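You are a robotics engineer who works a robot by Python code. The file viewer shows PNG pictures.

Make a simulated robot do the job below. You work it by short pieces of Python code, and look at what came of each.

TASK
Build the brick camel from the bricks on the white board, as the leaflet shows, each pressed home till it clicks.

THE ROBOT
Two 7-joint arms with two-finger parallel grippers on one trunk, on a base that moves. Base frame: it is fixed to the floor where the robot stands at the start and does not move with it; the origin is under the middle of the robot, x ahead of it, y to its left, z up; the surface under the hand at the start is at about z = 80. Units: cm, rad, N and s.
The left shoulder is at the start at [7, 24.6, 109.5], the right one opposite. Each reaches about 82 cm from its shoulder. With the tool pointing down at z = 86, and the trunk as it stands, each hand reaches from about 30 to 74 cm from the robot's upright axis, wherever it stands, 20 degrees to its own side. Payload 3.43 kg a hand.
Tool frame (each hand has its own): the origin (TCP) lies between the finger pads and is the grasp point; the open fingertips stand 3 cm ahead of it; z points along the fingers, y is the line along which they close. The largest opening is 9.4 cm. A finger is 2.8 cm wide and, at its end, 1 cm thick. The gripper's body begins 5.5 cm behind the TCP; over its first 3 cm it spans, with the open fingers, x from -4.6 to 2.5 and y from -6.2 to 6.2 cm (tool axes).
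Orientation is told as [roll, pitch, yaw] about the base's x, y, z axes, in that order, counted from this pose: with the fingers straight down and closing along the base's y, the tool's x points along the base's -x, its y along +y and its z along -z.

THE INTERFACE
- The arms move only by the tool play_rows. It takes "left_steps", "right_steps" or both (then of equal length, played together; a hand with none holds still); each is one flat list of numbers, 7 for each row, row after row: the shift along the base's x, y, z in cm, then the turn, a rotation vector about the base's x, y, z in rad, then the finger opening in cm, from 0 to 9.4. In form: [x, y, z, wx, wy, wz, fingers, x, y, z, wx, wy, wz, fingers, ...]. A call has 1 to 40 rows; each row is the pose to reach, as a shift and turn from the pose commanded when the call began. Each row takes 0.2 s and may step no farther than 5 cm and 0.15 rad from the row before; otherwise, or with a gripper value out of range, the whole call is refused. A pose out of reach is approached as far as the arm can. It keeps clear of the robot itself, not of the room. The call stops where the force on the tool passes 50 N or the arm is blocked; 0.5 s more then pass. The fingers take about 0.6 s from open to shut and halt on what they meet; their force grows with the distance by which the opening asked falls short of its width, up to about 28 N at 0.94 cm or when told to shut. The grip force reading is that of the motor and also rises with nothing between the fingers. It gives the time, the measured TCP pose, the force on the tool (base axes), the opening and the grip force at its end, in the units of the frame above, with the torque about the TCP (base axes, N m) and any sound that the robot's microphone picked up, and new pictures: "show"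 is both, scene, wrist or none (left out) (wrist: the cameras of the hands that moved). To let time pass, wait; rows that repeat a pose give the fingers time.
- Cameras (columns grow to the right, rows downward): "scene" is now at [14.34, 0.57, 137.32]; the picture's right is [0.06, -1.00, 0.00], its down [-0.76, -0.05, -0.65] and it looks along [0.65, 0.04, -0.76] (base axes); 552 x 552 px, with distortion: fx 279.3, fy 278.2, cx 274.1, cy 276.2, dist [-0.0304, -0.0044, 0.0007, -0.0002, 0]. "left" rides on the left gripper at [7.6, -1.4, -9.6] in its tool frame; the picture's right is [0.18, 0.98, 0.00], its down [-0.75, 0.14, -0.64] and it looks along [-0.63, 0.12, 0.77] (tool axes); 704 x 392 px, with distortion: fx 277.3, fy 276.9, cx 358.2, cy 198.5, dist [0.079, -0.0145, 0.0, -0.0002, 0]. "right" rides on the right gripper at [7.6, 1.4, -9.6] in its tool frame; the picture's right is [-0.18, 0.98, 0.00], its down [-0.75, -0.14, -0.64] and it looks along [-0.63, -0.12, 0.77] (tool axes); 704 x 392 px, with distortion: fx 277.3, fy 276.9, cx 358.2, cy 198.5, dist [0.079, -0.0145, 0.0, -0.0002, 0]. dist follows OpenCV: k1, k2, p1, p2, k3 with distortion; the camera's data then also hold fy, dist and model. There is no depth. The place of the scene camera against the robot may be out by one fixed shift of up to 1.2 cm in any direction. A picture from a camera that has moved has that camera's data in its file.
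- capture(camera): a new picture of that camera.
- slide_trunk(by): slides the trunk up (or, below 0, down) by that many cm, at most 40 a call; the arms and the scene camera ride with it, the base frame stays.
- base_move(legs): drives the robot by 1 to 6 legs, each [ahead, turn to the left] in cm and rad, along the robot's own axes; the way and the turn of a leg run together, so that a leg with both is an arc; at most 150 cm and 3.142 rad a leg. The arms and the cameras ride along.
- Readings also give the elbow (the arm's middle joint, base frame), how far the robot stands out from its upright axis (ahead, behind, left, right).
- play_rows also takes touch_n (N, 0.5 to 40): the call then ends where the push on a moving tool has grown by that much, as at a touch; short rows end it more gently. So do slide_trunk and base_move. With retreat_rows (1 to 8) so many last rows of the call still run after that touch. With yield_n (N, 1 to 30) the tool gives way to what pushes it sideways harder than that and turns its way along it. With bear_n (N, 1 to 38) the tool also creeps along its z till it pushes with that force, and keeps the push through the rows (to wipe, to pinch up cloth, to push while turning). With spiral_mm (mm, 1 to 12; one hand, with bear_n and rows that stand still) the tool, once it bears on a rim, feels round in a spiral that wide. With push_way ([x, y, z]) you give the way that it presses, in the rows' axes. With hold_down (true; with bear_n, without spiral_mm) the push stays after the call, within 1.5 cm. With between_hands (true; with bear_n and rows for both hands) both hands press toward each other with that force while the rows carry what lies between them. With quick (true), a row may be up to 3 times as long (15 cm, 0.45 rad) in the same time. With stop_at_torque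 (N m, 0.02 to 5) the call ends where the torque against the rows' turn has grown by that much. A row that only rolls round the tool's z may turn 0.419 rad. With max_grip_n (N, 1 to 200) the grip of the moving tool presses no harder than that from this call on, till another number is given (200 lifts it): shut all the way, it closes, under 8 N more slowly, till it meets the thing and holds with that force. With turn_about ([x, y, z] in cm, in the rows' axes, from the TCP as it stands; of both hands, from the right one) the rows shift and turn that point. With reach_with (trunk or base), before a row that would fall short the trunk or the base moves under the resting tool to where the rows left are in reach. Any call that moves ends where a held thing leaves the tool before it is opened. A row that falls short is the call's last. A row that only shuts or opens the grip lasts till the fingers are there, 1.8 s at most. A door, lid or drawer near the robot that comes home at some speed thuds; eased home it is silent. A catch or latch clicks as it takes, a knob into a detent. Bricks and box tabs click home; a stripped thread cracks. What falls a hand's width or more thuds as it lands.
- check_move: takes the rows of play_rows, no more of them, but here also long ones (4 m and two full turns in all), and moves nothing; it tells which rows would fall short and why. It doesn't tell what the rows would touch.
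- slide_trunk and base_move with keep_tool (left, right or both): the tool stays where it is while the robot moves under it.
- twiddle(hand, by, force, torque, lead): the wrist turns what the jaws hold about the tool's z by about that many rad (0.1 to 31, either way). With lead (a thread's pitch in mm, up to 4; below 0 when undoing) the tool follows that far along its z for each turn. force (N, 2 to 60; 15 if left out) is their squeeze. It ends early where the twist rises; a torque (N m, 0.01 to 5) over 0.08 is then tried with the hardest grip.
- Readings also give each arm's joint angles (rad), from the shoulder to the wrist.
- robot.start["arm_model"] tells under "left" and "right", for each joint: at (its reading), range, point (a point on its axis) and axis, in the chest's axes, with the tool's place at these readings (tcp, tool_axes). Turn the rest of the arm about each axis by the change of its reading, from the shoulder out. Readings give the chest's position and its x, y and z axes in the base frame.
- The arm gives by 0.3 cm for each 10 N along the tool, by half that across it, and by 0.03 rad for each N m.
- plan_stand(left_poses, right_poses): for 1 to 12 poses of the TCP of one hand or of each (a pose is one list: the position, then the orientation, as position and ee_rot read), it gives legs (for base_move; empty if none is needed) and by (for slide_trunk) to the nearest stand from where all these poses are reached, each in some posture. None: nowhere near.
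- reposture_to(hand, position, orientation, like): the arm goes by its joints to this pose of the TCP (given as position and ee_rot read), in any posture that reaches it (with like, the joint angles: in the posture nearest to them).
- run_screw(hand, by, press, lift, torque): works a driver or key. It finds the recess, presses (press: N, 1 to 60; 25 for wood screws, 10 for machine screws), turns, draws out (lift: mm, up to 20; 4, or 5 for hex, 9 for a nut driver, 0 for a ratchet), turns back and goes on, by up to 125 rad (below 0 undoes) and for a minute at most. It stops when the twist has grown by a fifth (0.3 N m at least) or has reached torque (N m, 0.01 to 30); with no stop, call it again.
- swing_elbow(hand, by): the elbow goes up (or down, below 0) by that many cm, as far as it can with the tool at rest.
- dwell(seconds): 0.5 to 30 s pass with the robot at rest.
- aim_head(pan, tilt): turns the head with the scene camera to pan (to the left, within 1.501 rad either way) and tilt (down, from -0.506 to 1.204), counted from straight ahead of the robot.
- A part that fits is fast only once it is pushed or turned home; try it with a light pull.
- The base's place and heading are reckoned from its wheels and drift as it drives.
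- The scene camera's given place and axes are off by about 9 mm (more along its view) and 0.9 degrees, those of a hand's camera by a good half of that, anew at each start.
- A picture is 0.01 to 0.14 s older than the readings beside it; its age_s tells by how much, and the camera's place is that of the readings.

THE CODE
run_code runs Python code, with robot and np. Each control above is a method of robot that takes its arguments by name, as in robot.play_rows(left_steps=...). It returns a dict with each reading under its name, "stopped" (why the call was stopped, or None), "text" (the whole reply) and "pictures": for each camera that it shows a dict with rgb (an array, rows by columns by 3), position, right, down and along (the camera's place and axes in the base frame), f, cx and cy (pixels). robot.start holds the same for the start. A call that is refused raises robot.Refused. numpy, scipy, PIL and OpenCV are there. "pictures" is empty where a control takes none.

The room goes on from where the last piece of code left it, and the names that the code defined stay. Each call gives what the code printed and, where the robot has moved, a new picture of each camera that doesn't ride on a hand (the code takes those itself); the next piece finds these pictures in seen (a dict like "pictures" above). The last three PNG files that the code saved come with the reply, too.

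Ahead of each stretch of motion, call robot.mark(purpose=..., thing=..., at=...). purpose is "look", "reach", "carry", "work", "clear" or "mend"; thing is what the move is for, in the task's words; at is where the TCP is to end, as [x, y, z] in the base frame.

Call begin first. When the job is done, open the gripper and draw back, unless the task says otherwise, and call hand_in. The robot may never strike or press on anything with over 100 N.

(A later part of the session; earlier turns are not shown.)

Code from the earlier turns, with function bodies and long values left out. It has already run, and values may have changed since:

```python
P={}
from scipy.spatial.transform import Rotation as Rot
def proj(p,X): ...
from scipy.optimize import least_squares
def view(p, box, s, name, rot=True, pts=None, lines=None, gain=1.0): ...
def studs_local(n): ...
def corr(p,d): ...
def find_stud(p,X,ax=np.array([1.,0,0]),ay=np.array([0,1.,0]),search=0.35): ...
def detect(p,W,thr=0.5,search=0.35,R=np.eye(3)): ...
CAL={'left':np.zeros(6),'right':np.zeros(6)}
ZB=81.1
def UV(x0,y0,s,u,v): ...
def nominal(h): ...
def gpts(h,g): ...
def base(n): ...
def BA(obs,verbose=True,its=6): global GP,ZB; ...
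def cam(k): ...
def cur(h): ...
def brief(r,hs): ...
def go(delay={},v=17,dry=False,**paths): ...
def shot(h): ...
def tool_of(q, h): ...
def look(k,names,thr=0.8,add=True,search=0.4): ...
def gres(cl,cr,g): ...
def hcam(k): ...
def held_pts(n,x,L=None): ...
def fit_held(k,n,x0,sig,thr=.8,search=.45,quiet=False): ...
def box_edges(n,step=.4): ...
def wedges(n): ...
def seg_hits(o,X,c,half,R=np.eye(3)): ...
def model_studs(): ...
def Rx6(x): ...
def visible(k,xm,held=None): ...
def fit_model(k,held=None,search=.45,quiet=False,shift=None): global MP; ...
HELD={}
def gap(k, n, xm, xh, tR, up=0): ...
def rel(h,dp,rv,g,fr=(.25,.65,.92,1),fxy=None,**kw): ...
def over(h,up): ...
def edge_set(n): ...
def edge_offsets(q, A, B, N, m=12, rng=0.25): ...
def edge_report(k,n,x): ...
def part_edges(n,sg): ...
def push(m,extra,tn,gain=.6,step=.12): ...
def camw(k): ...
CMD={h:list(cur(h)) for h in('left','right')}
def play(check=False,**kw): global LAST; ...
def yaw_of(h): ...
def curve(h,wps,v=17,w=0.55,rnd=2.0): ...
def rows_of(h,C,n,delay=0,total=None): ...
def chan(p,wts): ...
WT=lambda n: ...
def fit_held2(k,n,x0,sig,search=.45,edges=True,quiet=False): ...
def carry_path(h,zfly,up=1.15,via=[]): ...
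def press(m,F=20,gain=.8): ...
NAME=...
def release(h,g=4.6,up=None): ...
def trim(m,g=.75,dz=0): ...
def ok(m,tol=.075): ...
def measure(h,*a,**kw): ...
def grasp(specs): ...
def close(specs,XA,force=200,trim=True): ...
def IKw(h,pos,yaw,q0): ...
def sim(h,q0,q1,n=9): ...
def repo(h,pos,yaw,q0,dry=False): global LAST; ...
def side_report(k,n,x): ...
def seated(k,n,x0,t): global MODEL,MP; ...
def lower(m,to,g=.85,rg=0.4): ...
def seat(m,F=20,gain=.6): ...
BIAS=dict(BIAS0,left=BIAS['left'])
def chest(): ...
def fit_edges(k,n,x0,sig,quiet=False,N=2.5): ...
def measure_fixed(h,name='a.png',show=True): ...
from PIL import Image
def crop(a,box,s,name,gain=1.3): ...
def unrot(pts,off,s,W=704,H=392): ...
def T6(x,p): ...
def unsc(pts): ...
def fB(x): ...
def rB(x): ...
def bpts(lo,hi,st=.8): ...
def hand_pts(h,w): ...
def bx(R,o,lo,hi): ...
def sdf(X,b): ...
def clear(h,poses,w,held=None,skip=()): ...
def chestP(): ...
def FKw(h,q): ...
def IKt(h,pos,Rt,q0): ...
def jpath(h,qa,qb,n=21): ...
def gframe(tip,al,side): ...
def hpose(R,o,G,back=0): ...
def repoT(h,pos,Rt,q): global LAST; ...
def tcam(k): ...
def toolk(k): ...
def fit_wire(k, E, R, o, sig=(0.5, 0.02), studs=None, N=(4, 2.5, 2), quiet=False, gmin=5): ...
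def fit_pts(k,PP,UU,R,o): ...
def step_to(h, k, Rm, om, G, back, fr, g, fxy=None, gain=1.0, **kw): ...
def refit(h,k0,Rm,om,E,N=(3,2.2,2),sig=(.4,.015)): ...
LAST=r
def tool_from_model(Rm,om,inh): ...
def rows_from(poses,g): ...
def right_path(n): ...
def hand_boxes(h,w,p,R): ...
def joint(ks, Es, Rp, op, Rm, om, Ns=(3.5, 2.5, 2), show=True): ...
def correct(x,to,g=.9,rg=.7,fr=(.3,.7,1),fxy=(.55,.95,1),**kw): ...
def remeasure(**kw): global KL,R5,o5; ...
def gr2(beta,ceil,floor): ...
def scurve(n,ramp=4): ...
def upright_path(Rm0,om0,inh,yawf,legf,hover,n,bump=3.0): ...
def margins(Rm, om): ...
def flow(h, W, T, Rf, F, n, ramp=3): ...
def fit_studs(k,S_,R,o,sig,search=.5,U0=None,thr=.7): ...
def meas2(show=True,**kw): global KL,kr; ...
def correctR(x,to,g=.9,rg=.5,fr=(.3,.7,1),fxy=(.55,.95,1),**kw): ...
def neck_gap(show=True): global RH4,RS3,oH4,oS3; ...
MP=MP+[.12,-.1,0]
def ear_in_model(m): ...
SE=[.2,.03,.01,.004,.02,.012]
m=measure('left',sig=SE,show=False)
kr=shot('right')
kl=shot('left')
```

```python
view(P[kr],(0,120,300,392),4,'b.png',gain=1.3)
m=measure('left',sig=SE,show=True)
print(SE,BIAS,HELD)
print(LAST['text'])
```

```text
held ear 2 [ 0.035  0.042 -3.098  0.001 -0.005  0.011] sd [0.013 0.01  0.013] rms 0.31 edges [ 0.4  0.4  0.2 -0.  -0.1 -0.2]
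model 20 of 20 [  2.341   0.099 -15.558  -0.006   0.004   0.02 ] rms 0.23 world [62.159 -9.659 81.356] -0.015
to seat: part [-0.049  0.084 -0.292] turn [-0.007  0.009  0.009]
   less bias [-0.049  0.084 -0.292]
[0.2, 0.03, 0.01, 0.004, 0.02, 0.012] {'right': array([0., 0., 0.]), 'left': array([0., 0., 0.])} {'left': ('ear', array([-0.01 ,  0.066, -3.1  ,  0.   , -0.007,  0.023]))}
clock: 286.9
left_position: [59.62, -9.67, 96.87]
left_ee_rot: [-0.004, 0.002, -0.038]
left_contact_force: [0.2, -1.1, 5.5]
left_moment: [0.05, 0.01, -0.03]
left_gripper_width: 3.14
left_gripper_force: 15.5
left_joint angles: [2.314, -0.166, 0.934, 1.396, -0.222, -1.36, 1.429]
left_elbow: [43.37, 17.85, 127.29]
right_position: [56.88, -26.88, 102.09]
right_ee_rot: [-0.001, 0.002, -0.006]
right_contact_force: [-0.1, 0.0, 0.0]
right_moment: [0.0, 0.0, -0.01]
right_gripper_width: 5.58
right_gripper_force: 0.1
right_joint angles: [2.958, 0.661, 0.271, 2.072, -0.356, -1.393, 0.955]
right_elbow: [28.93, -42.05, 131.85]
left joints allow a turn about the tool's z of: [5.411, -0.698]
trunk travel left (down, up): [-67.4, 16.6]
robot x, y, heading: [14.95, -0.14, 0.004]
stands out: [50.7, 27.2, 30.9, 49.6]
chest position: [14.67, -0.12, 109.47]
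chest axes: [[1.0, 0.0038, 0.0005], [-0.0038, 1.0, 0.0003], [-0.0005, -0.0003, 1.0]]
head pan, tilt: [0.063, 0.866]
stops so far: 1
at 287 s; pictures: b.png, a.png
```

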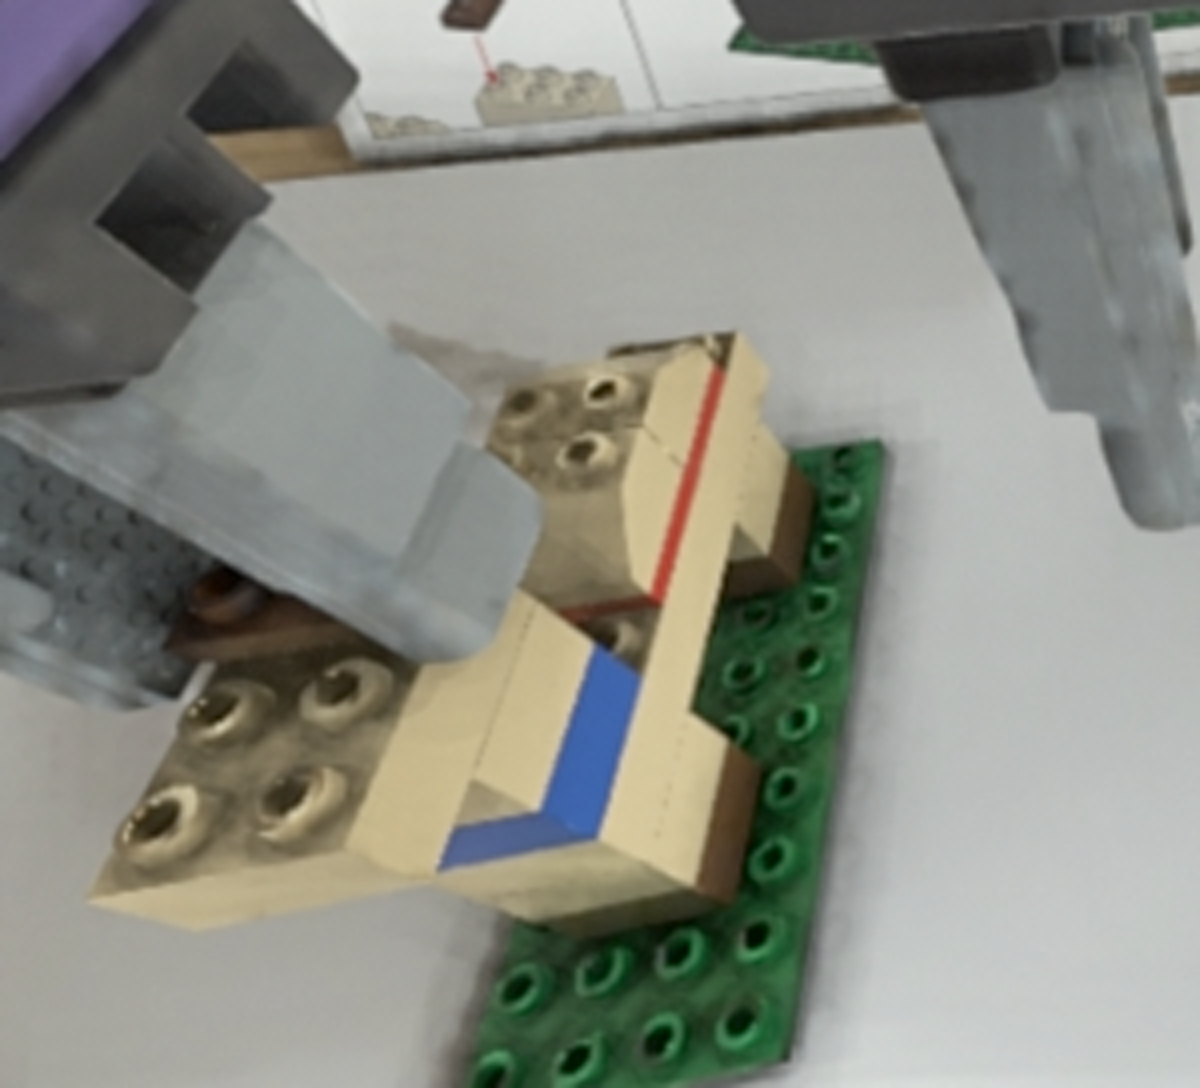

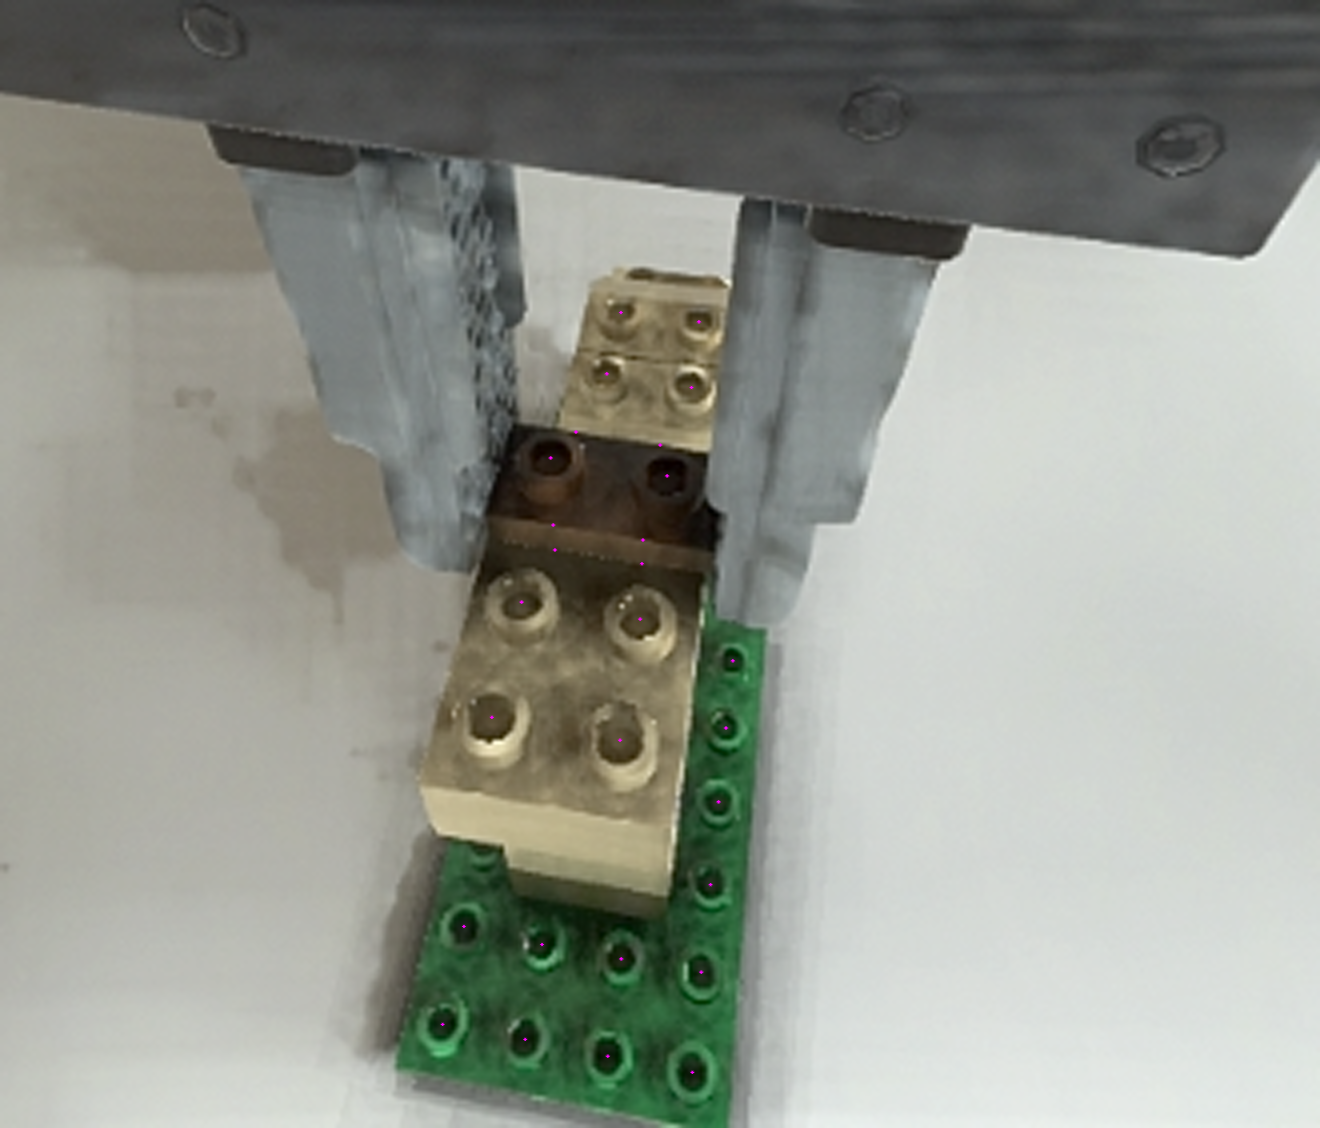

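```python
def ear_tri(kr,m,show=True):
    h='right'; tp,tR=tool_of(corr(P[kr],CAL[h]),h); q=hcam(kr)
    Rrel=tR.inv()*Rot.from_euler('z',MP[2]); yw=Rrel.as_euler('xyz')[2]; tl=(Rrel*Rot.from_euler('z',-yw)).as_rotvec()
    x0=np.r_[tR.inv().apply([MP[0],MP[1],ZB]-tp),tl[:2],yw]; x=x0.copy()
    SL=model_studs()
    sel=[i for i,s in enumerate(SL) if (s[2]>12 and s[0]<-3) or (s[2]<1.2 and ((s[1]<-2 and s[0]<6) or s[0]<-7))]
    S=SL[sel]
    for it in range(3):
        W=S@Rx6(x).as_matrix().T+x[:3]
        D=detect(q,W,thr=.6,search=.5 if it==0 else .15); idx=[d[0] for d in D]; uv=np.array([d[1] for d in D])
        s=least_squares(lambda x:np.r_[(proj(q,S[idx]@Rx6(x).as_matrix().T+x[:3])-uv).ravel()/.25,(x-x0)/[1,1,.5,.02,.02,.05]],x,loss='soft_l1',f_scale=2); x=s.x
    print(len(D),len(S),x-x0,'rms',np.sqrt(np.mean(s.fun[:-6]**2))*.25); 
    print(np.c_[S[idx],s.fun[:-6].reshape(-1,2)*.25].round(2))
    Tm=lambda p:Rx6(x).apply(p)+x[:3]
    # ear's left stud by the left camera, in model frame
    ql=hcam(m['k']); xm=m['xm']; Tl=lambda p:Rx6(xm).apply(p)+xm[:3]
    EL=Rx6(xm).inv().apply(held_pts('ear',m['xh'])-xm[:3]); print('ear studs in the model frame (left cam)',EL)
    return q,Tm,ql,Tl,EL,uv
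q,Tm,ql,Tl,EL,uv=ear_tri(kr,m)
print(studs_local(base('ear')),edge_set('ear'))
e=EL[np.argmax(EL[:,1])]
cl=Rx6(m['xm']).inv().apply(np.array(ql['position'])-m['xm'][:3]); d=(cl-e); d/=d[2]
pts=[proj(q,Tm(e+d*t))[0] for t in(-.3,0,.3)]
qe=chan(q,WT('ear')); f=find_stud(qe,Tm(e),np.array([1,0,0.]),np.array([0,1,0.]),.3); print(f,pts)
view(P[kr],(25,245,100,315),16,'b.png',gain=1.8,pts=pts+list(uv));
```

```text
15 16 [-0.212 -0.036 -0.079 -0.015  0.007 -0.001] rms 0.15043349658833274
[[-7.2  -2.4   1.04 -0.01  0.08]
 [-7.2  -0.8   1.04 -0.11  0.02]
 [-7.2   0.8   1.04  0.05  0.11]
 [-5.6  -2.4   1.04  0.19 -0.13]
 [-4.   -2.4   1.04  0.19  0.01]
 [-2.4  -2.4   1.04  0.03  0.1 ]
 [-0.8  -2.4   1.04  0.02 -0.15]
 [ 0.8  -2.4   1.04 -0.41 -0.18]
 [ 2.4  -2.4   1.04 -0.26  0.01]
 [ 4.   -2.4   1.04 -0.02  0.03]
 [ 5.6  -2.4   1.04  0.24  0.06]
 [-5.6  -0.8  12.56 -0.28  0.06]
 [-5.6   0.8  12.56  0.04 -0.19]
 [-4.   -0.8  12.56  0.11  0.2 ]
 [-4.    0.8  12.56  0.11 -0.06]]
ear studs in the model frame (left cam) [[-2.368 -0.894 13.485]
 [-2.354  0.706 13.497]]
[[ 0.   -0.8   1.04]
 [ 0.    0.8   1.04]] (0.76, 1.56, 0.64)
(array([647.72 , 126.179]), np.float64(0.9371237818032359), np.float64(0.24938857979806547), array([0.016, 0.086])) [array([641.796, 126.731]), array([646.199, 126.204]), array([650.782, 125.656])]
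at 287 s; pictures: b.png
```

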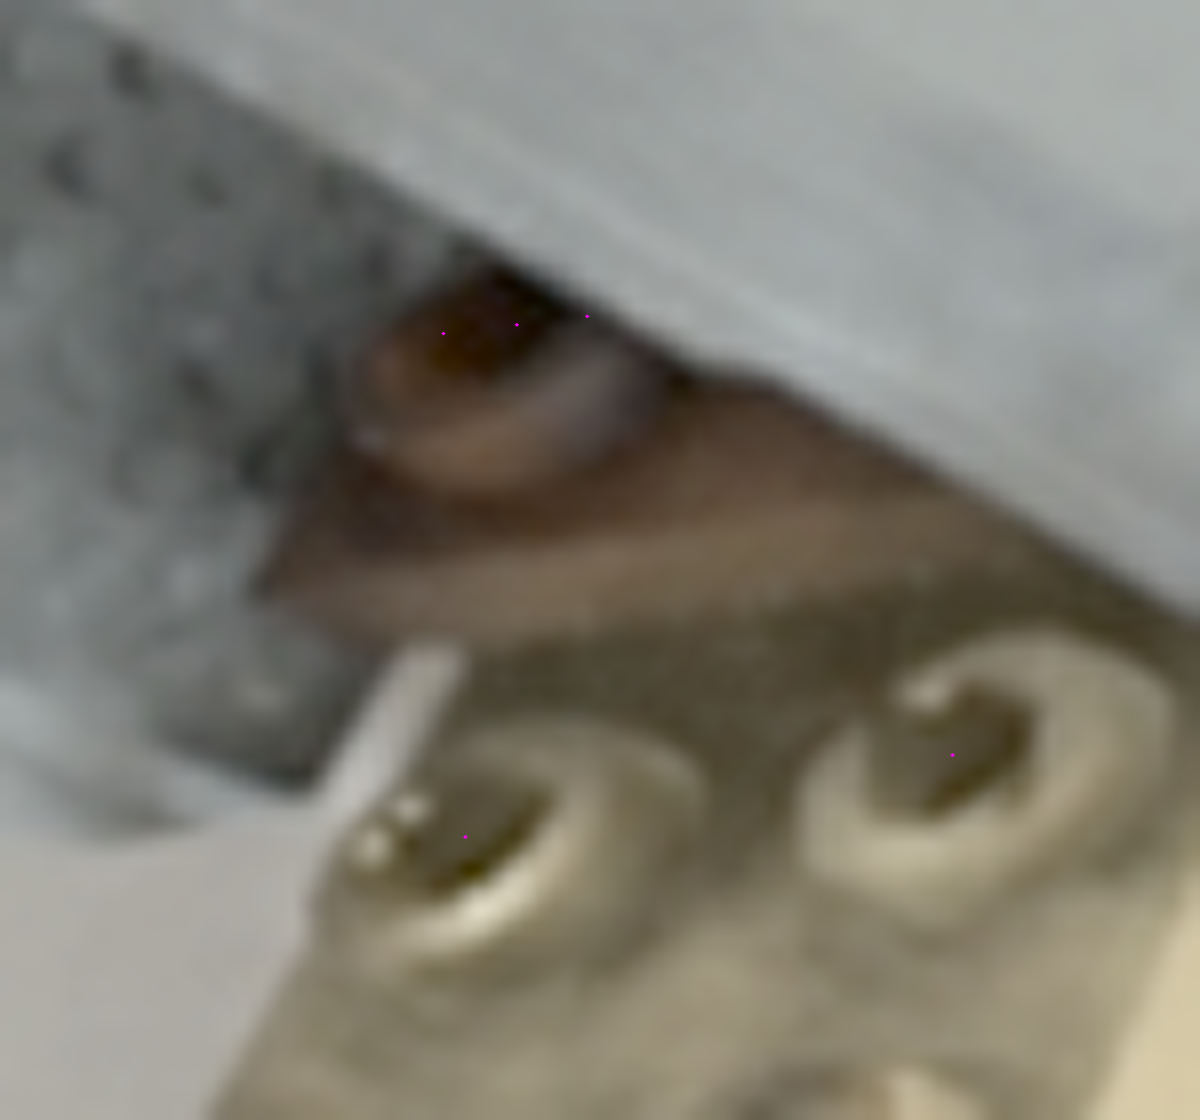

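```python
robot.mark(purpose='mend',thing=NAME['ear'],at=[59.7,-9.6,97.0])
r=rel('left',[0,0,.34],[0,0,0],1.5,fr=(.4,.85,1,1))
m=measure('left',sig=SE,show=True); kr=shot('right')
def ear3d(kr,m):
    import io,contextlib
    with contextlib.redirect_stdout(io.StringIO()): q,Tm,ql,Tl,EL,uv=ear_tri(kr,m)
    e=EL[np.argmax(EL[:,1])]; cl=Rx6(m['xm']).inv().apply(np.array(ql['position'])-m['xm'][:3]); d=(cl-e); d/=d[2]
    f=find_stud(chan(q,WT('ear')),Tm(e),np.array([1,0,0.]),np.array([0,1,0.]),.3)
    ts=np.linspace(-.5,.5,201); er=[np.linalg.norm(proj(q,Tm(e+d*t))[0]-f[0]) for t in ts]; t=ts[np.argmin(er)]
    print('left cam studs',EL,'\nleft stud tri',(e+d*t),'t',t.round(3),'res px',min(er).round(2),'score',round(f[1],2),' to seat',np.array([-2.4,.8,13.2])-(e+d*t))
    view(P[kr],(25,245,100,315),16,'b.png',gain=1.8,pts=[f[0]]+list(uv)); return e+d*t
ear3d(kr,m)
```

```text
dev left [ 0.09 -0.06 -0.02] [-0.  0. -1.]
left pos [59.84, -9.63, 96.97] rot [-0.004, 0.004, -0.038] F [0.5, 0.5, 0.4] M [0.01, 0.01, 0.03] w 3.13 g 14.0 q [2.316, -0.166, 0.934, 1.396, -0.22, -1.363, 1.428] el [43.59, 17.35, 127.2]
clock: 288.1 | left joints allow a turn about the tool's z of: [5.411, -0.698] | stops so far: 1 | chest z 109.45
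held ear 2 [ 0.04   0.045 -3.098  0.001 -0.005  0.009] sd [0.012 0.01  0.012] rms 0.26 edges [ 0.3  0.4  0.2  0.  -0.1 -0.2]
model 19 of 20 [  2.343   0.085 -15.562  -0.002   0.001   0.023] rms 0.23 world [62.171 -9.696 81.379] -0.016
to seat: part [-0.086  0.016 -0.302] turn [-0.003  0.006  0.014]
   less bias [-0.086  0.016 -0.302]
left cam studs [[-2.333 -0.82  13.499]
 [-2.311  0.78  13.505]] 
left stud tri [-2.435  0.745 13.7  ] t 0.195 res px 0.06 score 0.97  to seat [ 0.035  0.055 -0.5  ]
at 288 s; pictures: scene, a.png, b.png
```

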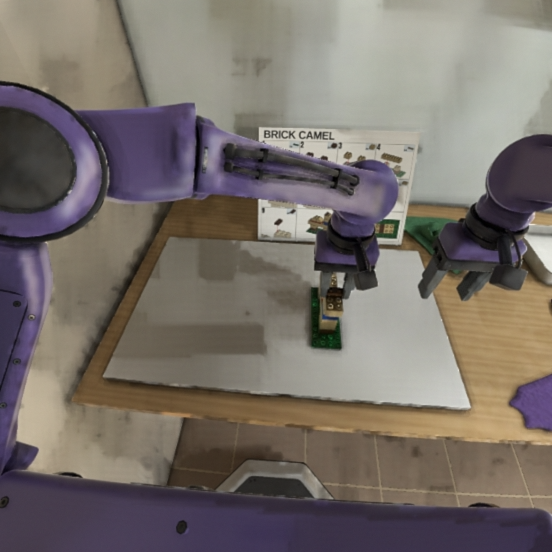

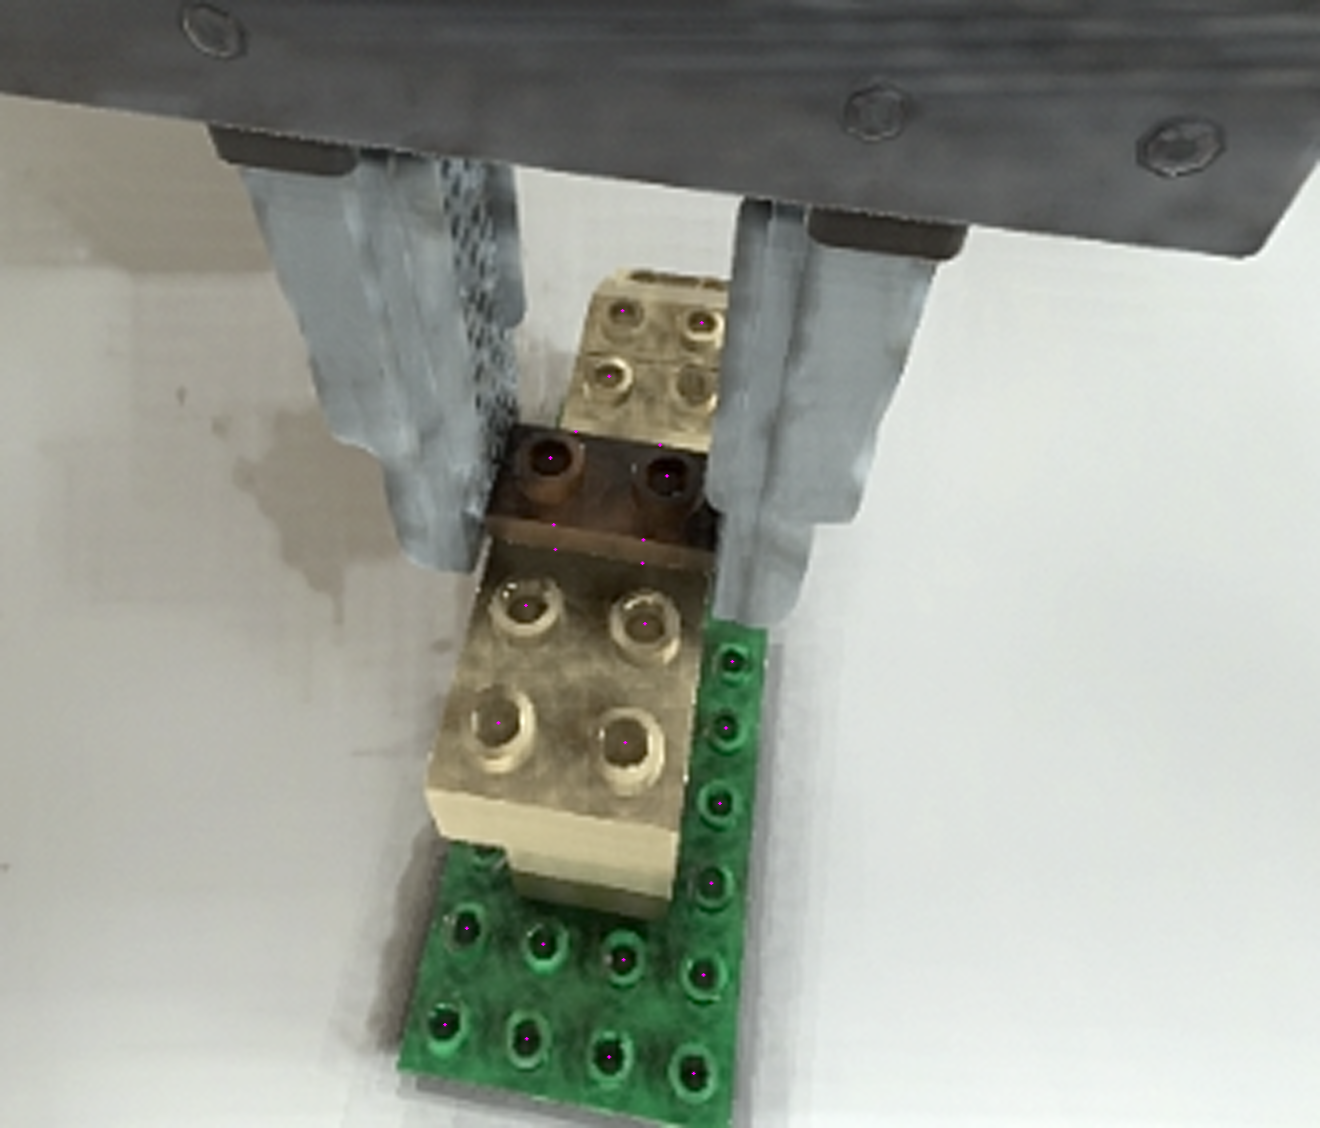

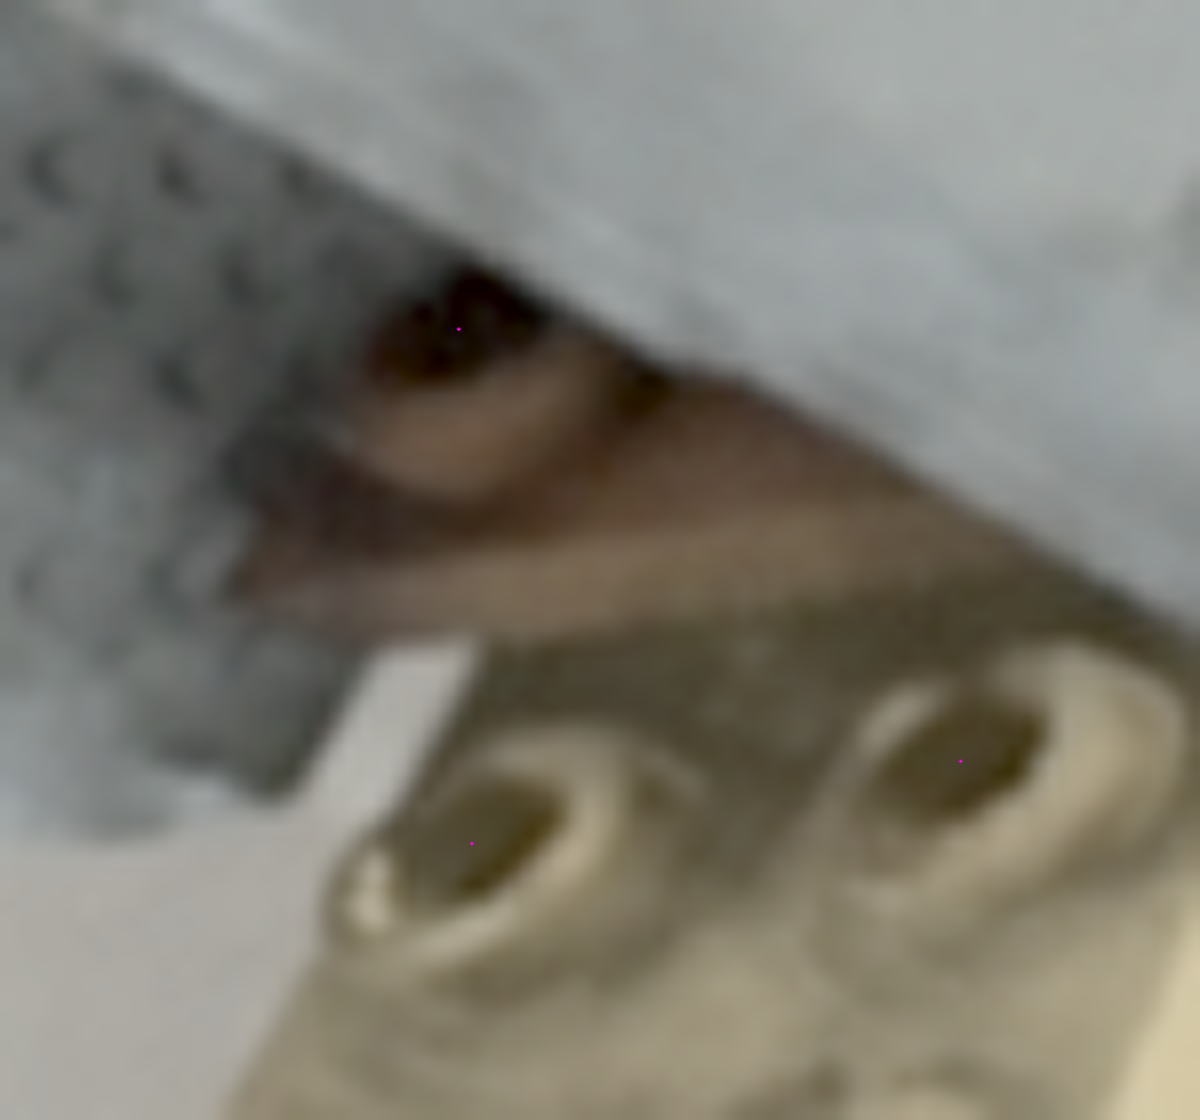

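```python
for k in list(P.keys())[-22:]:
    if k[0]=='l':
        tp,tR=tool_of(P[k],'left'); tp2,tR2=tool_of(corr(P[k],CAL['left']),'left')
        print(k,np.round(tp,3),tR.as_euler('xyz').round(4),'| corr',np.round(tp2,3),tR2.as_euler('xyz').round(4),P[k].get('age_s'))
print(CMD['left'][0],cur('left')[0])
```

```text
l185 [59.521  9.228 98.919] [0.009 0.003 0.004] | corr [ 59.089   8.995 100.01 ] [0.004 0.005 0.004] 0.049
l187 [63.373 21.277 86.138] [ 0.003 -0.    -1.06 ] | corr [62.962 21.547 87.229] [-0.002  0.001 -1.06 ] 0.046
l189 [63.45  21.362 83.613] [ 0.002  0.    -1.069] | corr [63.043 21.636 84.704] [-0.002  0.002 -1.069] 0.03
l190 [63.342 20.814 91.315] [ 0.004  0.    -1.067] | corr [62.932 21.086 92.406] [-0.     0.002 -1.067] 0.05
l191 [60.3   -9.453 99.938] [ 0.006  0.003 -0.011] | corr [ 59.865  -9.676 101.029] [ 0.001  0.004 -0.011] 0.027
l193 [60.3   -9.453 99.938] [ 0.006  0.003 -0.011] | corr [ 59.865  -9.676 101.029] [ 0.001  0.004 -0.011] 0.027
l194 [60.227 -9.474 96.599] [ 0.002  0.002 -0.03 ] | corr [59.786 -9.685 97.691] [-0.003  0.003 -0.03 ] 0.034
l196 [60.243 -9.379 96.052] [ 0.     0.001 -0.035] | corr [59.8   -9.586 97.144] [-0.005  0.003 -0.036] 0.034
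l197 [60.204 -9.386 95.871] [ 0.003  0.003 -0.036] | corr [59.763 -9.596 96.964] [-0.002  0.004 -0.037] 0.051
l199 [60.255 -9.413 96.086] [ 0.001  0.002 -0.037] | corr [59.813 -9.62  97.178] [-0.003  0.004 -0.038] 0.034
l200 [60.324 -9.336 95.946] [ 0.001  0.002 -0.036] | corr [59.882 -9.543 97.039] [-0.004  0.004 -0.037] 0.051
l201 [60.306 -9.4   95.829] [ 0.     0.002 -0.034] | corr [59.864 -9.608 96.921] [-0.004  0.003 -0.035] 0.034
l203 [60.306 -9.4   95.829] [ 0.     0.002 -0.034] | corr [59.864 -9.608 96.921] [-0.004  0.003 -0.035] 0.034
l204 [60.306 -9.4   95.829] [ 0.     0.002 -0.034] | corr [59.864 -9.608 96.921] [-0.004  0.003 -0.035] 0.034
l205 [60.337 -9.412 95.858] [-0.     0.003 -0.038] | corr [59.896 -9.618 96.951] [-0.005  0.004 -0.038] 0.035
[59.769 -9.587 96.984] [59.84 -9.63 96.97]
at 288 s; pictures: none, as the robot has not moved
```

```python
def remeasure(k):
    n,x0=HELD['left']; xh,p1=fit_held2(k,n,x0,SE,search=.3); xm,p2,tR=fit_model(k,(n,xh)); dp,rv,e=gap(k,n,xm,xh,tR); print('  e',e,'rv',rv)
    return dict(k=k,xh=xh,xm=xm,tR=tR,e=e,rv=rv,n=n,h='left')
ims=[]
for kl_,kr_ in (('l194','r195'),('l197','r198'),('l201','r202'),('l205','r206')):
    print('==',kl_,kr_)
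    try:
        mm=remeasure(kl_); ear3d(kr_,mm)
    except Exception as ex: print(ex)
    ims.append(view(P[kr_],(15,235,100,315),8,None,gain=1.8))
Image.fromarray(np.vstack([np.hstack(ims[:2]),np.hstack(ims[2:])])).save('b.png')
for k in ('l196','l199','l200'): print(k); remeasure(k)
m=remeasure('l205')
```

```text
== l194 r195
held ear 2 [-0.011  0.065 -3.099 -0.    -0.006  0.028] sd [0.011 0.01  0.012] rms 0.26 edges [ 0.1 -0.   0.1  0.2 -0.1  0.1]
model 17 of 20 [  2.318   0.078 -16.242  -0.002   0.001   0.015] rms 0.14 world [62.05  -9.722 81.441] -0.015
  e [-0.062 -0.004 -0.98 ] rv [-0.001  0.007 -0.013]
left cam studs [[-2.339 -0.801 14.179]
 [-2.361  0.799 14.181]] 
left stud tri [-2.38   0.793 14.211] t 0.03 res px 0.08 score 0.97  to seat [-0.02   0.007 -1.011]
== l197 r198
held ear 2 [-0.018  0.064 -3.098 -0.    -0.001  0.03 ] sd [0.011 0.01  0.012] rms 0.27 edges [ 0.2  0.3  0.   0.1 -0.2 -0. ]
model 19 of 20 [  2.472   0.083 -15.638  -0.002  -0.      0.022] rms 0.22 world [62.166 -9.629 81.314] -0.015
  e [ 0.087 -0.018 -0.38 ] rv [-0.001  0.001 -0.009]
left cam studs [[-2.484 -0.786 13.579]
 [-2.497  0.814 13.581]] 
left stud tri [-2.516  0.809 13.611] t 0.03 res px 0.22 score 0.98  to seat [ 0.116 -0.009 -0.411]
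== l201 r202
held ear 2 [ 0.035  0.041 -3.098  0.001 -0.004  0.012] sd [0.012 0.01  0.012] rms 0.31 edges [ 0.3  0.4  0.2 -0.  -0.1 -0.2]
model 20 of 20 [  2.341   0.099 -15.556  -0.006   0.003   0.02 ] rms 0.23 world [62.158 -9.659 81.357] -0.015
  e [-0.049  0.085 -0.291] rv [-0.007  0.008  0.008]
left cam studs [[-2.366 -0.895 13.484]
 [-2.353  0.705 13.496]] 
left stud tri [-2.418  0.687 13.596] t 0.1 res px 0.16 score 0.94  to seat [ 0.018  0.113 -0.396]
== l205 r206
held ear 2 [ 0.04   0.045 -3.098  0.001 -0.005  0.009] sd [0.012 0.01  0.012] rms 0.26 edges [ 0.3  0.4  0.2  0.  -0.1 -0.2]
model 19 of 20 [  2.343   0.085 -15.562  -0.002   0.001   0.023] rms 0.23 world [62.171 -9.696 81.379] -0.016
  e [-0.086  0.016 -0.302] rv [-0.003  0.006  0.014]
left cam studs [[-2.333 -0.82  13.499]
 [-2.311  0.78  13.505]] 
left stud tri [-2.435  0.745 13.7  ] t 0.195 res px 0.06 score 0.97  to seat [ 0.035  0.055 -0.5  ]
l196
held ear 2 [-0.019  0.065 -3.098 -0.001 -0.     0.031] sd [0.012 0.01  0.012] rms 0.28 edges [ 0.2  0.3  0.   0.1 -0.2 -0. ]
model 19 of 20 [  2.458   0.05  -15.674  -0.002   0.002   0.022] rms 0.16 world [62.215 -9.694 81.464] -0.013
  e [ 0.098 -0.053 -0.411] rv [-0.001  0.002 -0.009]
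l199
held ear 2 [-0.018  0.065 -3.098 -0.    -0.002  0.031] sd [0.012 0.01  0.012] rms 0.28 edges [ 0.2  0.3  0.   0.1 -0.2 -0. ]
model 18 of 20 [  2.482   0.148 -15.732  -0.002  -0.002   0.021] rms 0.32 world [62.241 -9.618 81.437] -0.017
  e [ 0.071  0.047 -0.48 ] rv [-0.001 -0.    -0.01 ]
l200
held ear 2 [-0.02   0.065 -3.098 -0.001  0.     0.032] sd [0.012 0.01  0.012] rms 0.28 edges [ 0.2  0.4  0.   0.1 -0.2  0. ]
model 19 of 20 [  2.347   0.142 -15.674  -0.002   0.001   0.022] rms 0.24 world [62.177 -9.542 81.356] -0.015
  e [-0.021  0.047 -0.413] rv [-0.001  0.001 -0.01 ]
held ear 2 [ 0.04   0.045 -3.098  0.001 -0.005  0.009] sd [0.012 0.01  0.012] rms 0.26 edges [ 0.3  0.4  0.2  0.  -0.1 -0.2]
model 19 of 20 [  2.343   0.085 -15.562  -0.002   0.001   0.023] rms 0.23 world [62.171 -9.696 81.379] -0.016
  e [-0.086  0.016 -0.302] rv [-0.003  0.006  0.014]
at 288 s; pictures: b.png
```

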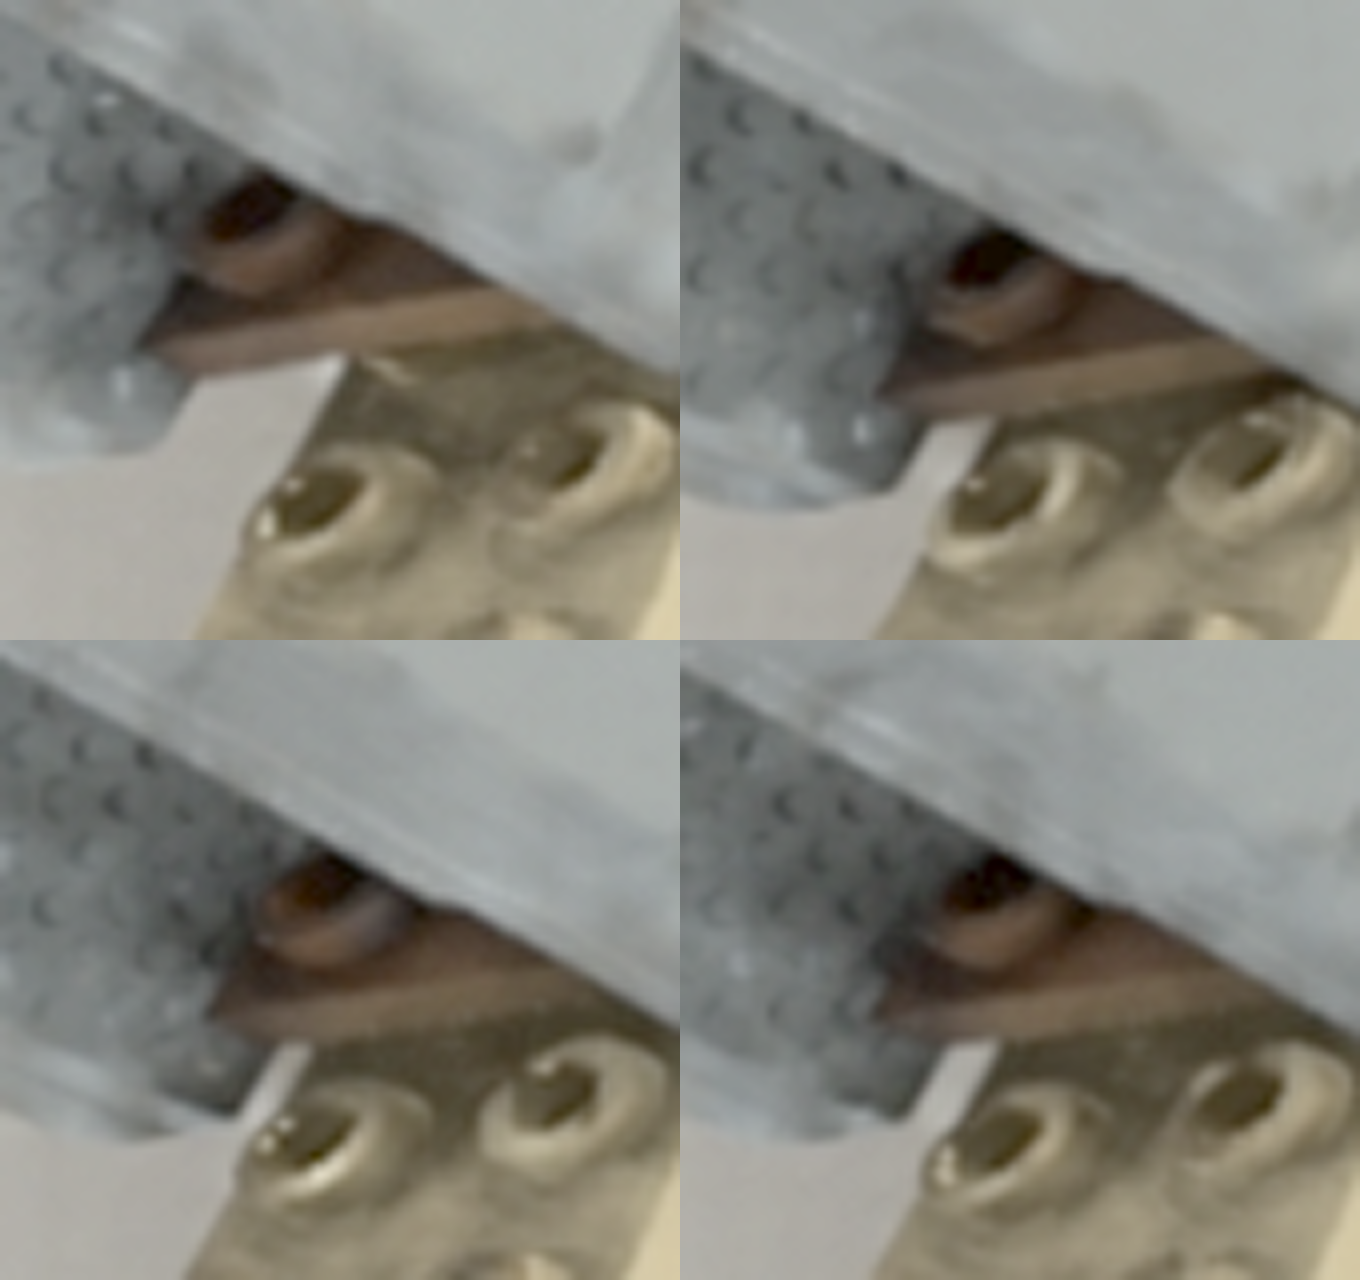

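```python
robot.mark(purpose='work',thing=NAME['ear'],at=[59.8,-9.6,96.7])
r=play(left_steps=[-.01,.04,0,0,0,0,1.5, -.02,.05,-.06,0,0,0,1.5, -.02,.05,-.15,0,0,0,1.5, -.02,.05,-.25,0,0,0,1.5, -.02,.05,-.25,0,0,0,1.5])
print([l for l in r['text'].split('\n') if 'sound' in l.lower() or 'click' in l.lower()])
m=measure('left',sig=SE,show=True); kr=shot('right'); ear3d(kr,m)
```

```text
dev left [-0.01 -0.09  0.04] [-2. -2. -1.]
left pos [59.74, -9.63, 96.77] rot [-0.006, 0.002, -0.038] F [0.4, -0.6, 3.7] M [-0.02, -0.03, 0.03] w 3.13 g 14.3 q [2.314, -0.168, 0.93, 1.396, -0.222, -1.356, 1.426] el [43.44, 17.35, 127.25]
clock: 289.2 | left joints allow a turn about the tool's z of: [5.411, -0.698] | stops so far: 1 | chest z 109.46
[]
held ear 2 [ 0.046  0.045 -3.098  0.001 -0.007  0.01 ] sd [0.012 0.01  0.012] rms 0.21 edges [ 0.2  0.4  0.2  0.  -0.  -0.2]
model 19 of 20 [  2.307   0.043 -15.408  -0.002   0.003   0.019] rms 0.14 world [62.258 -9.602 81.471] -0.017
to seat: part [-0.109 -0.024 -0.143] turn [-0.002  0.009  0.009]
   less bias [-0.109 -0.024 -0.143]
left cam studs [[-2.309 -0.777 13.342]
 [-2.294  0.823 13.346]] 
left stud tri [-2.387  0.796 13.491] t 0.145 res px 0.07 score 0.96  to seat [-0.013  0.004 -0.291]
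at 289 s; pictures: scene, a.png, b.png
```

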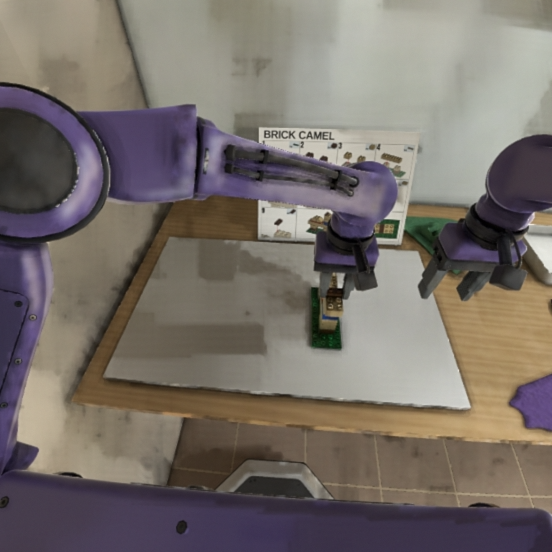

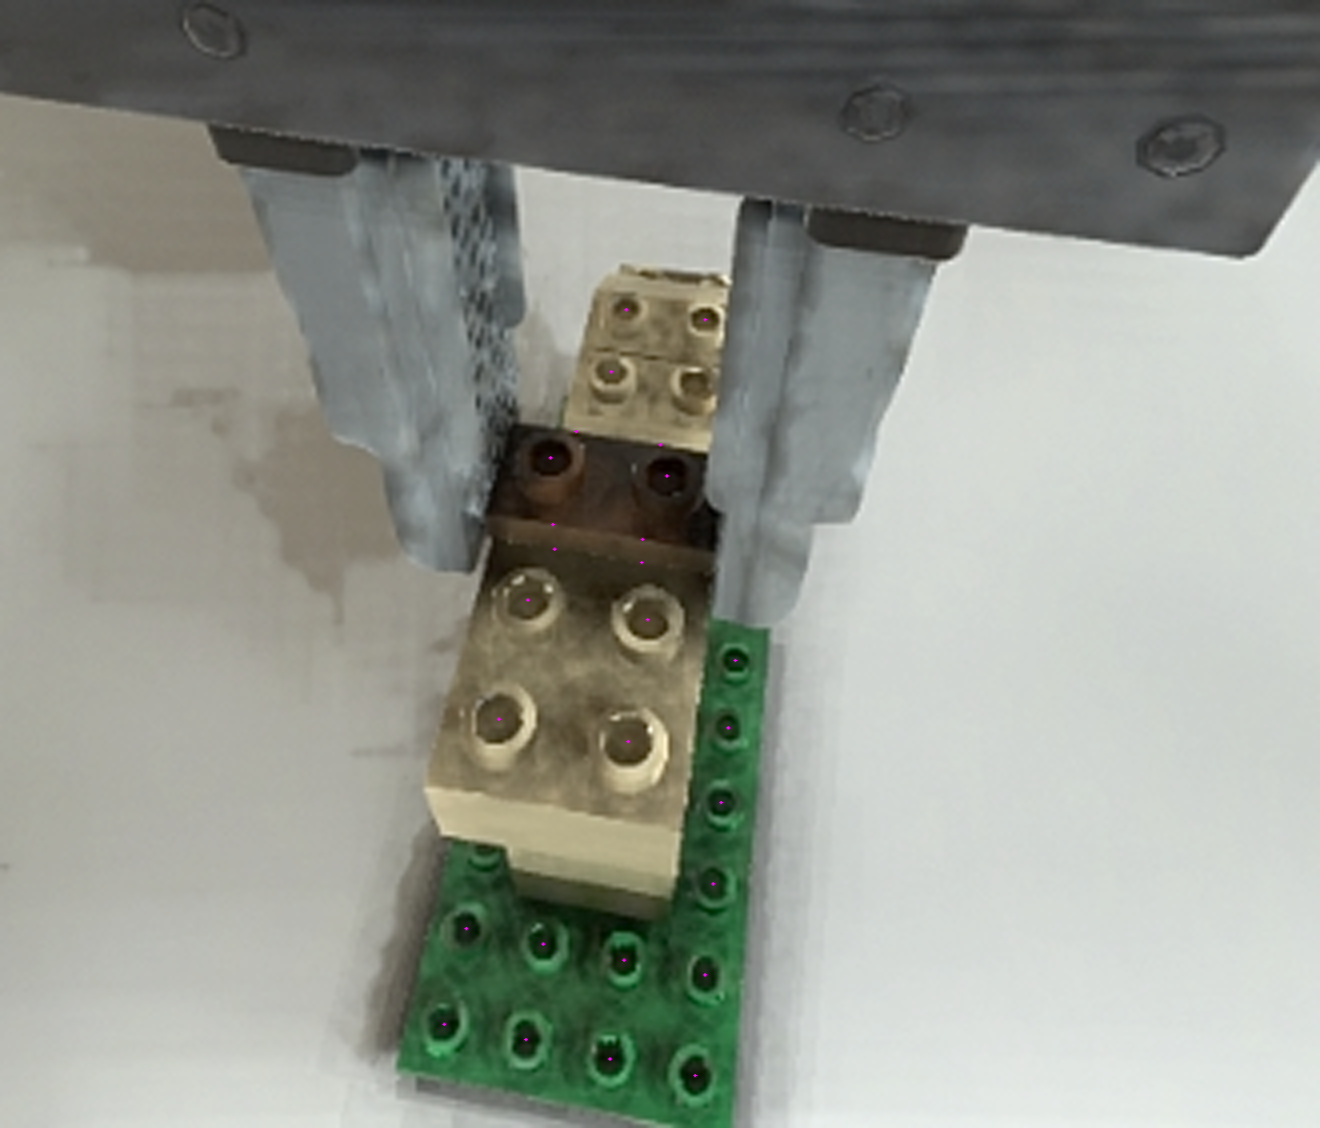

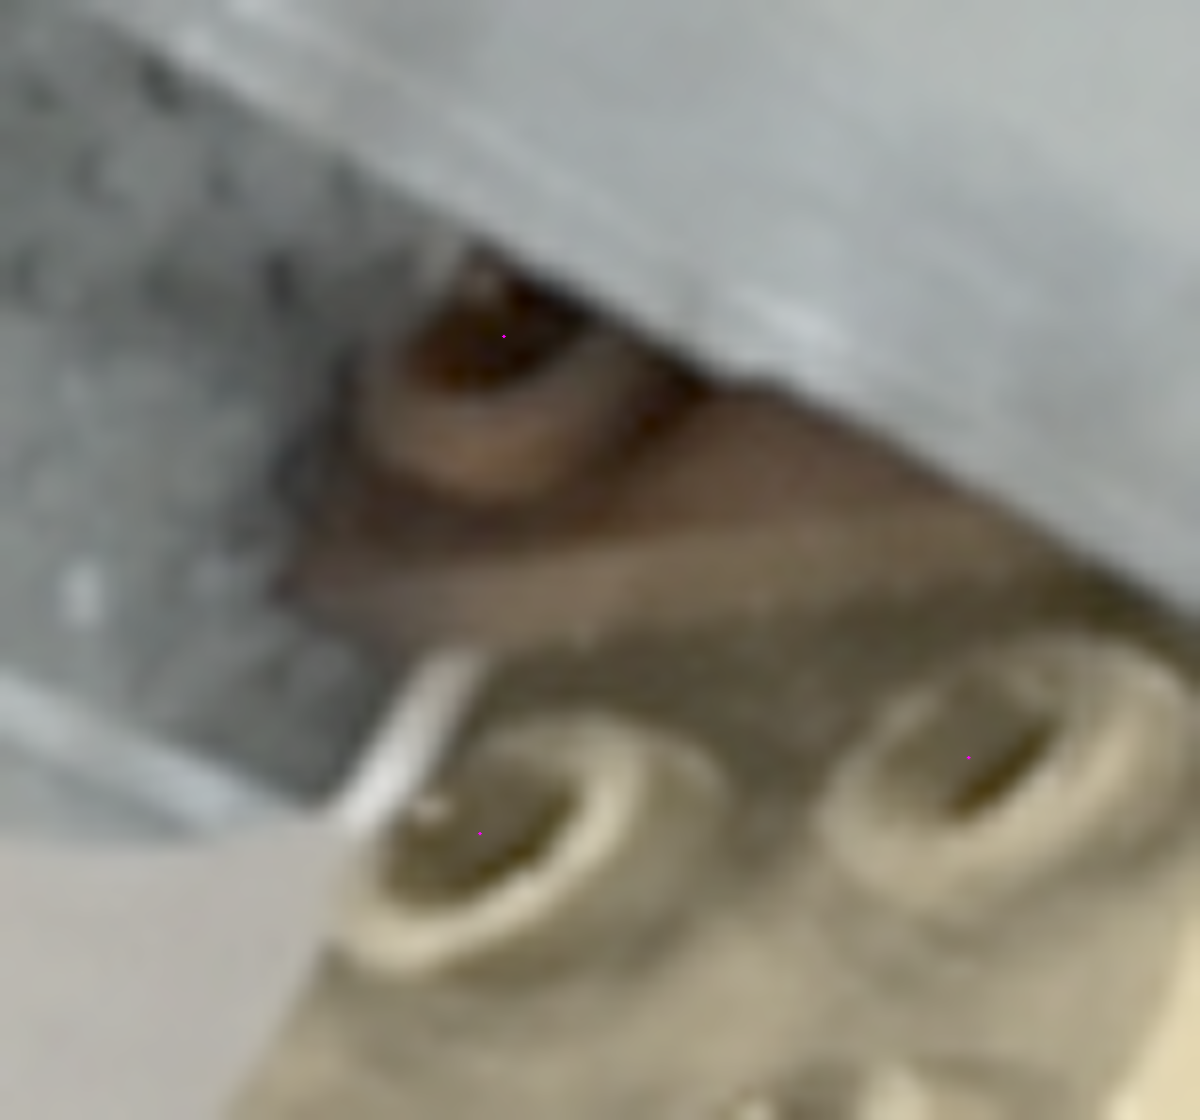

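```python
robot.mark(purpose='work',thing=NAME['ear'],at=[59.8,-9.6,96.5])
r=play(left_steps=[0,0,-.05,0,0,0,1.5, 0,0,-.18,0,0,0,1.5, 0,0,-.32,0,0,0,1.5, 0,0,-.45,0,0,0,1.5, 0,0,-.55,0,0,0,1.5, 0,0,-.55,0,0,0,1.5],max_grip_n=24)
print(r['text'][:900])
m=measure('left',sig=SE,show=True); kr=shot('right'); ear3d(kr,m)
```

```text
dev left [ 0.03 -0.03  0.59] [-3. -3.  4.]
left pos [59.78, -9.57, 96.77] rot [-0.007, 0.001, -0.033] F [0.5, 0.1, 12.0] M [0.0, 0.08, 0.05] w 3.12 g 22.0 q [2.304, -0.159, 0.941, 1.398, -0.239, -1.356, 1.436] el [43.78, 17.97, 126.75]
clock: 290.6 | left joints allow a turn about the tool's z of: [5.411, -0.698] | stops so far: 1 | chest z 109.39
clock: 290.6
left_position: [59.78, -9.57, 96.77]
left_ee_rot: [-0.007, 0.001, -0.033]
left_contact_force: [0.5, 0.1, 12.0]
left_moment: [0.0, 0.08, 0.05]
left_gripper_width: 3.12
left_gripper_force: 22.0
left_joint angles: [2.304, -0.159, 0.941, 1.398, -0.239, -1.356, 1.436]
left_elbow: [43.78, 17.97, 126.75]
right_position: [56.83, -26.84, 102.11]
right_ee_rot: [-0.001, 0.002, -0.006]
right_contact_force: [-1.1, -0.1, -0.3]
right_moment: [0.04, 0.02, -0.04]
right_gripper_width: 5.58
right_gripper_force: 0.1
right_joint angles: [2.96, 0.661, 0.271, 2.072, -0.354, -1.395, 0.955]
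right_elbow: [28.73, -41.94, 131.94]
left joints allow a turn about the tool's z of: [5.411, -0.698]
trunk travel left (down, up): [-67.4, 16.6]
robot x, y, heading: [14.95, -0.14, 0.004]
stands out: [50.7, 27.2, 30.9, 49.5]
chest position: [14.55, -0.01, 109.39]
chest axes: [[1.0, 0.0039, 0.001], [-0.0039, 1.0, 
held ear 2 [ 0.05   0.048 -3.099  0.001 -0.007  0.009] sd [0.012 0.01  0.012] rms 0.2 edges [ 0.3  0.2  0.2  0.1  0.  -0.1]
model 19 of 20 [  2.287   0.084 -15.31    0.002   0.004   0.017] rms 0.21 world [62.176 -9.781 81.533] -0.018
to seat: part [-0.116 -0.031 -0.042] turn [0.002 0.011 0.007]
   less bias [-0.116 -0.031 -0.042]
left cam studs [[-2.302 -0.765 13.244]
 [-2.29   0.835 13.241]] 
left stud tri [-2.383  0.809 13.386] t 0.145 res px 0.04 score 0.98  to seat [-0.017 -0.009 -0.186]
at 291 s; pictures: scene, a.png, b.png
```

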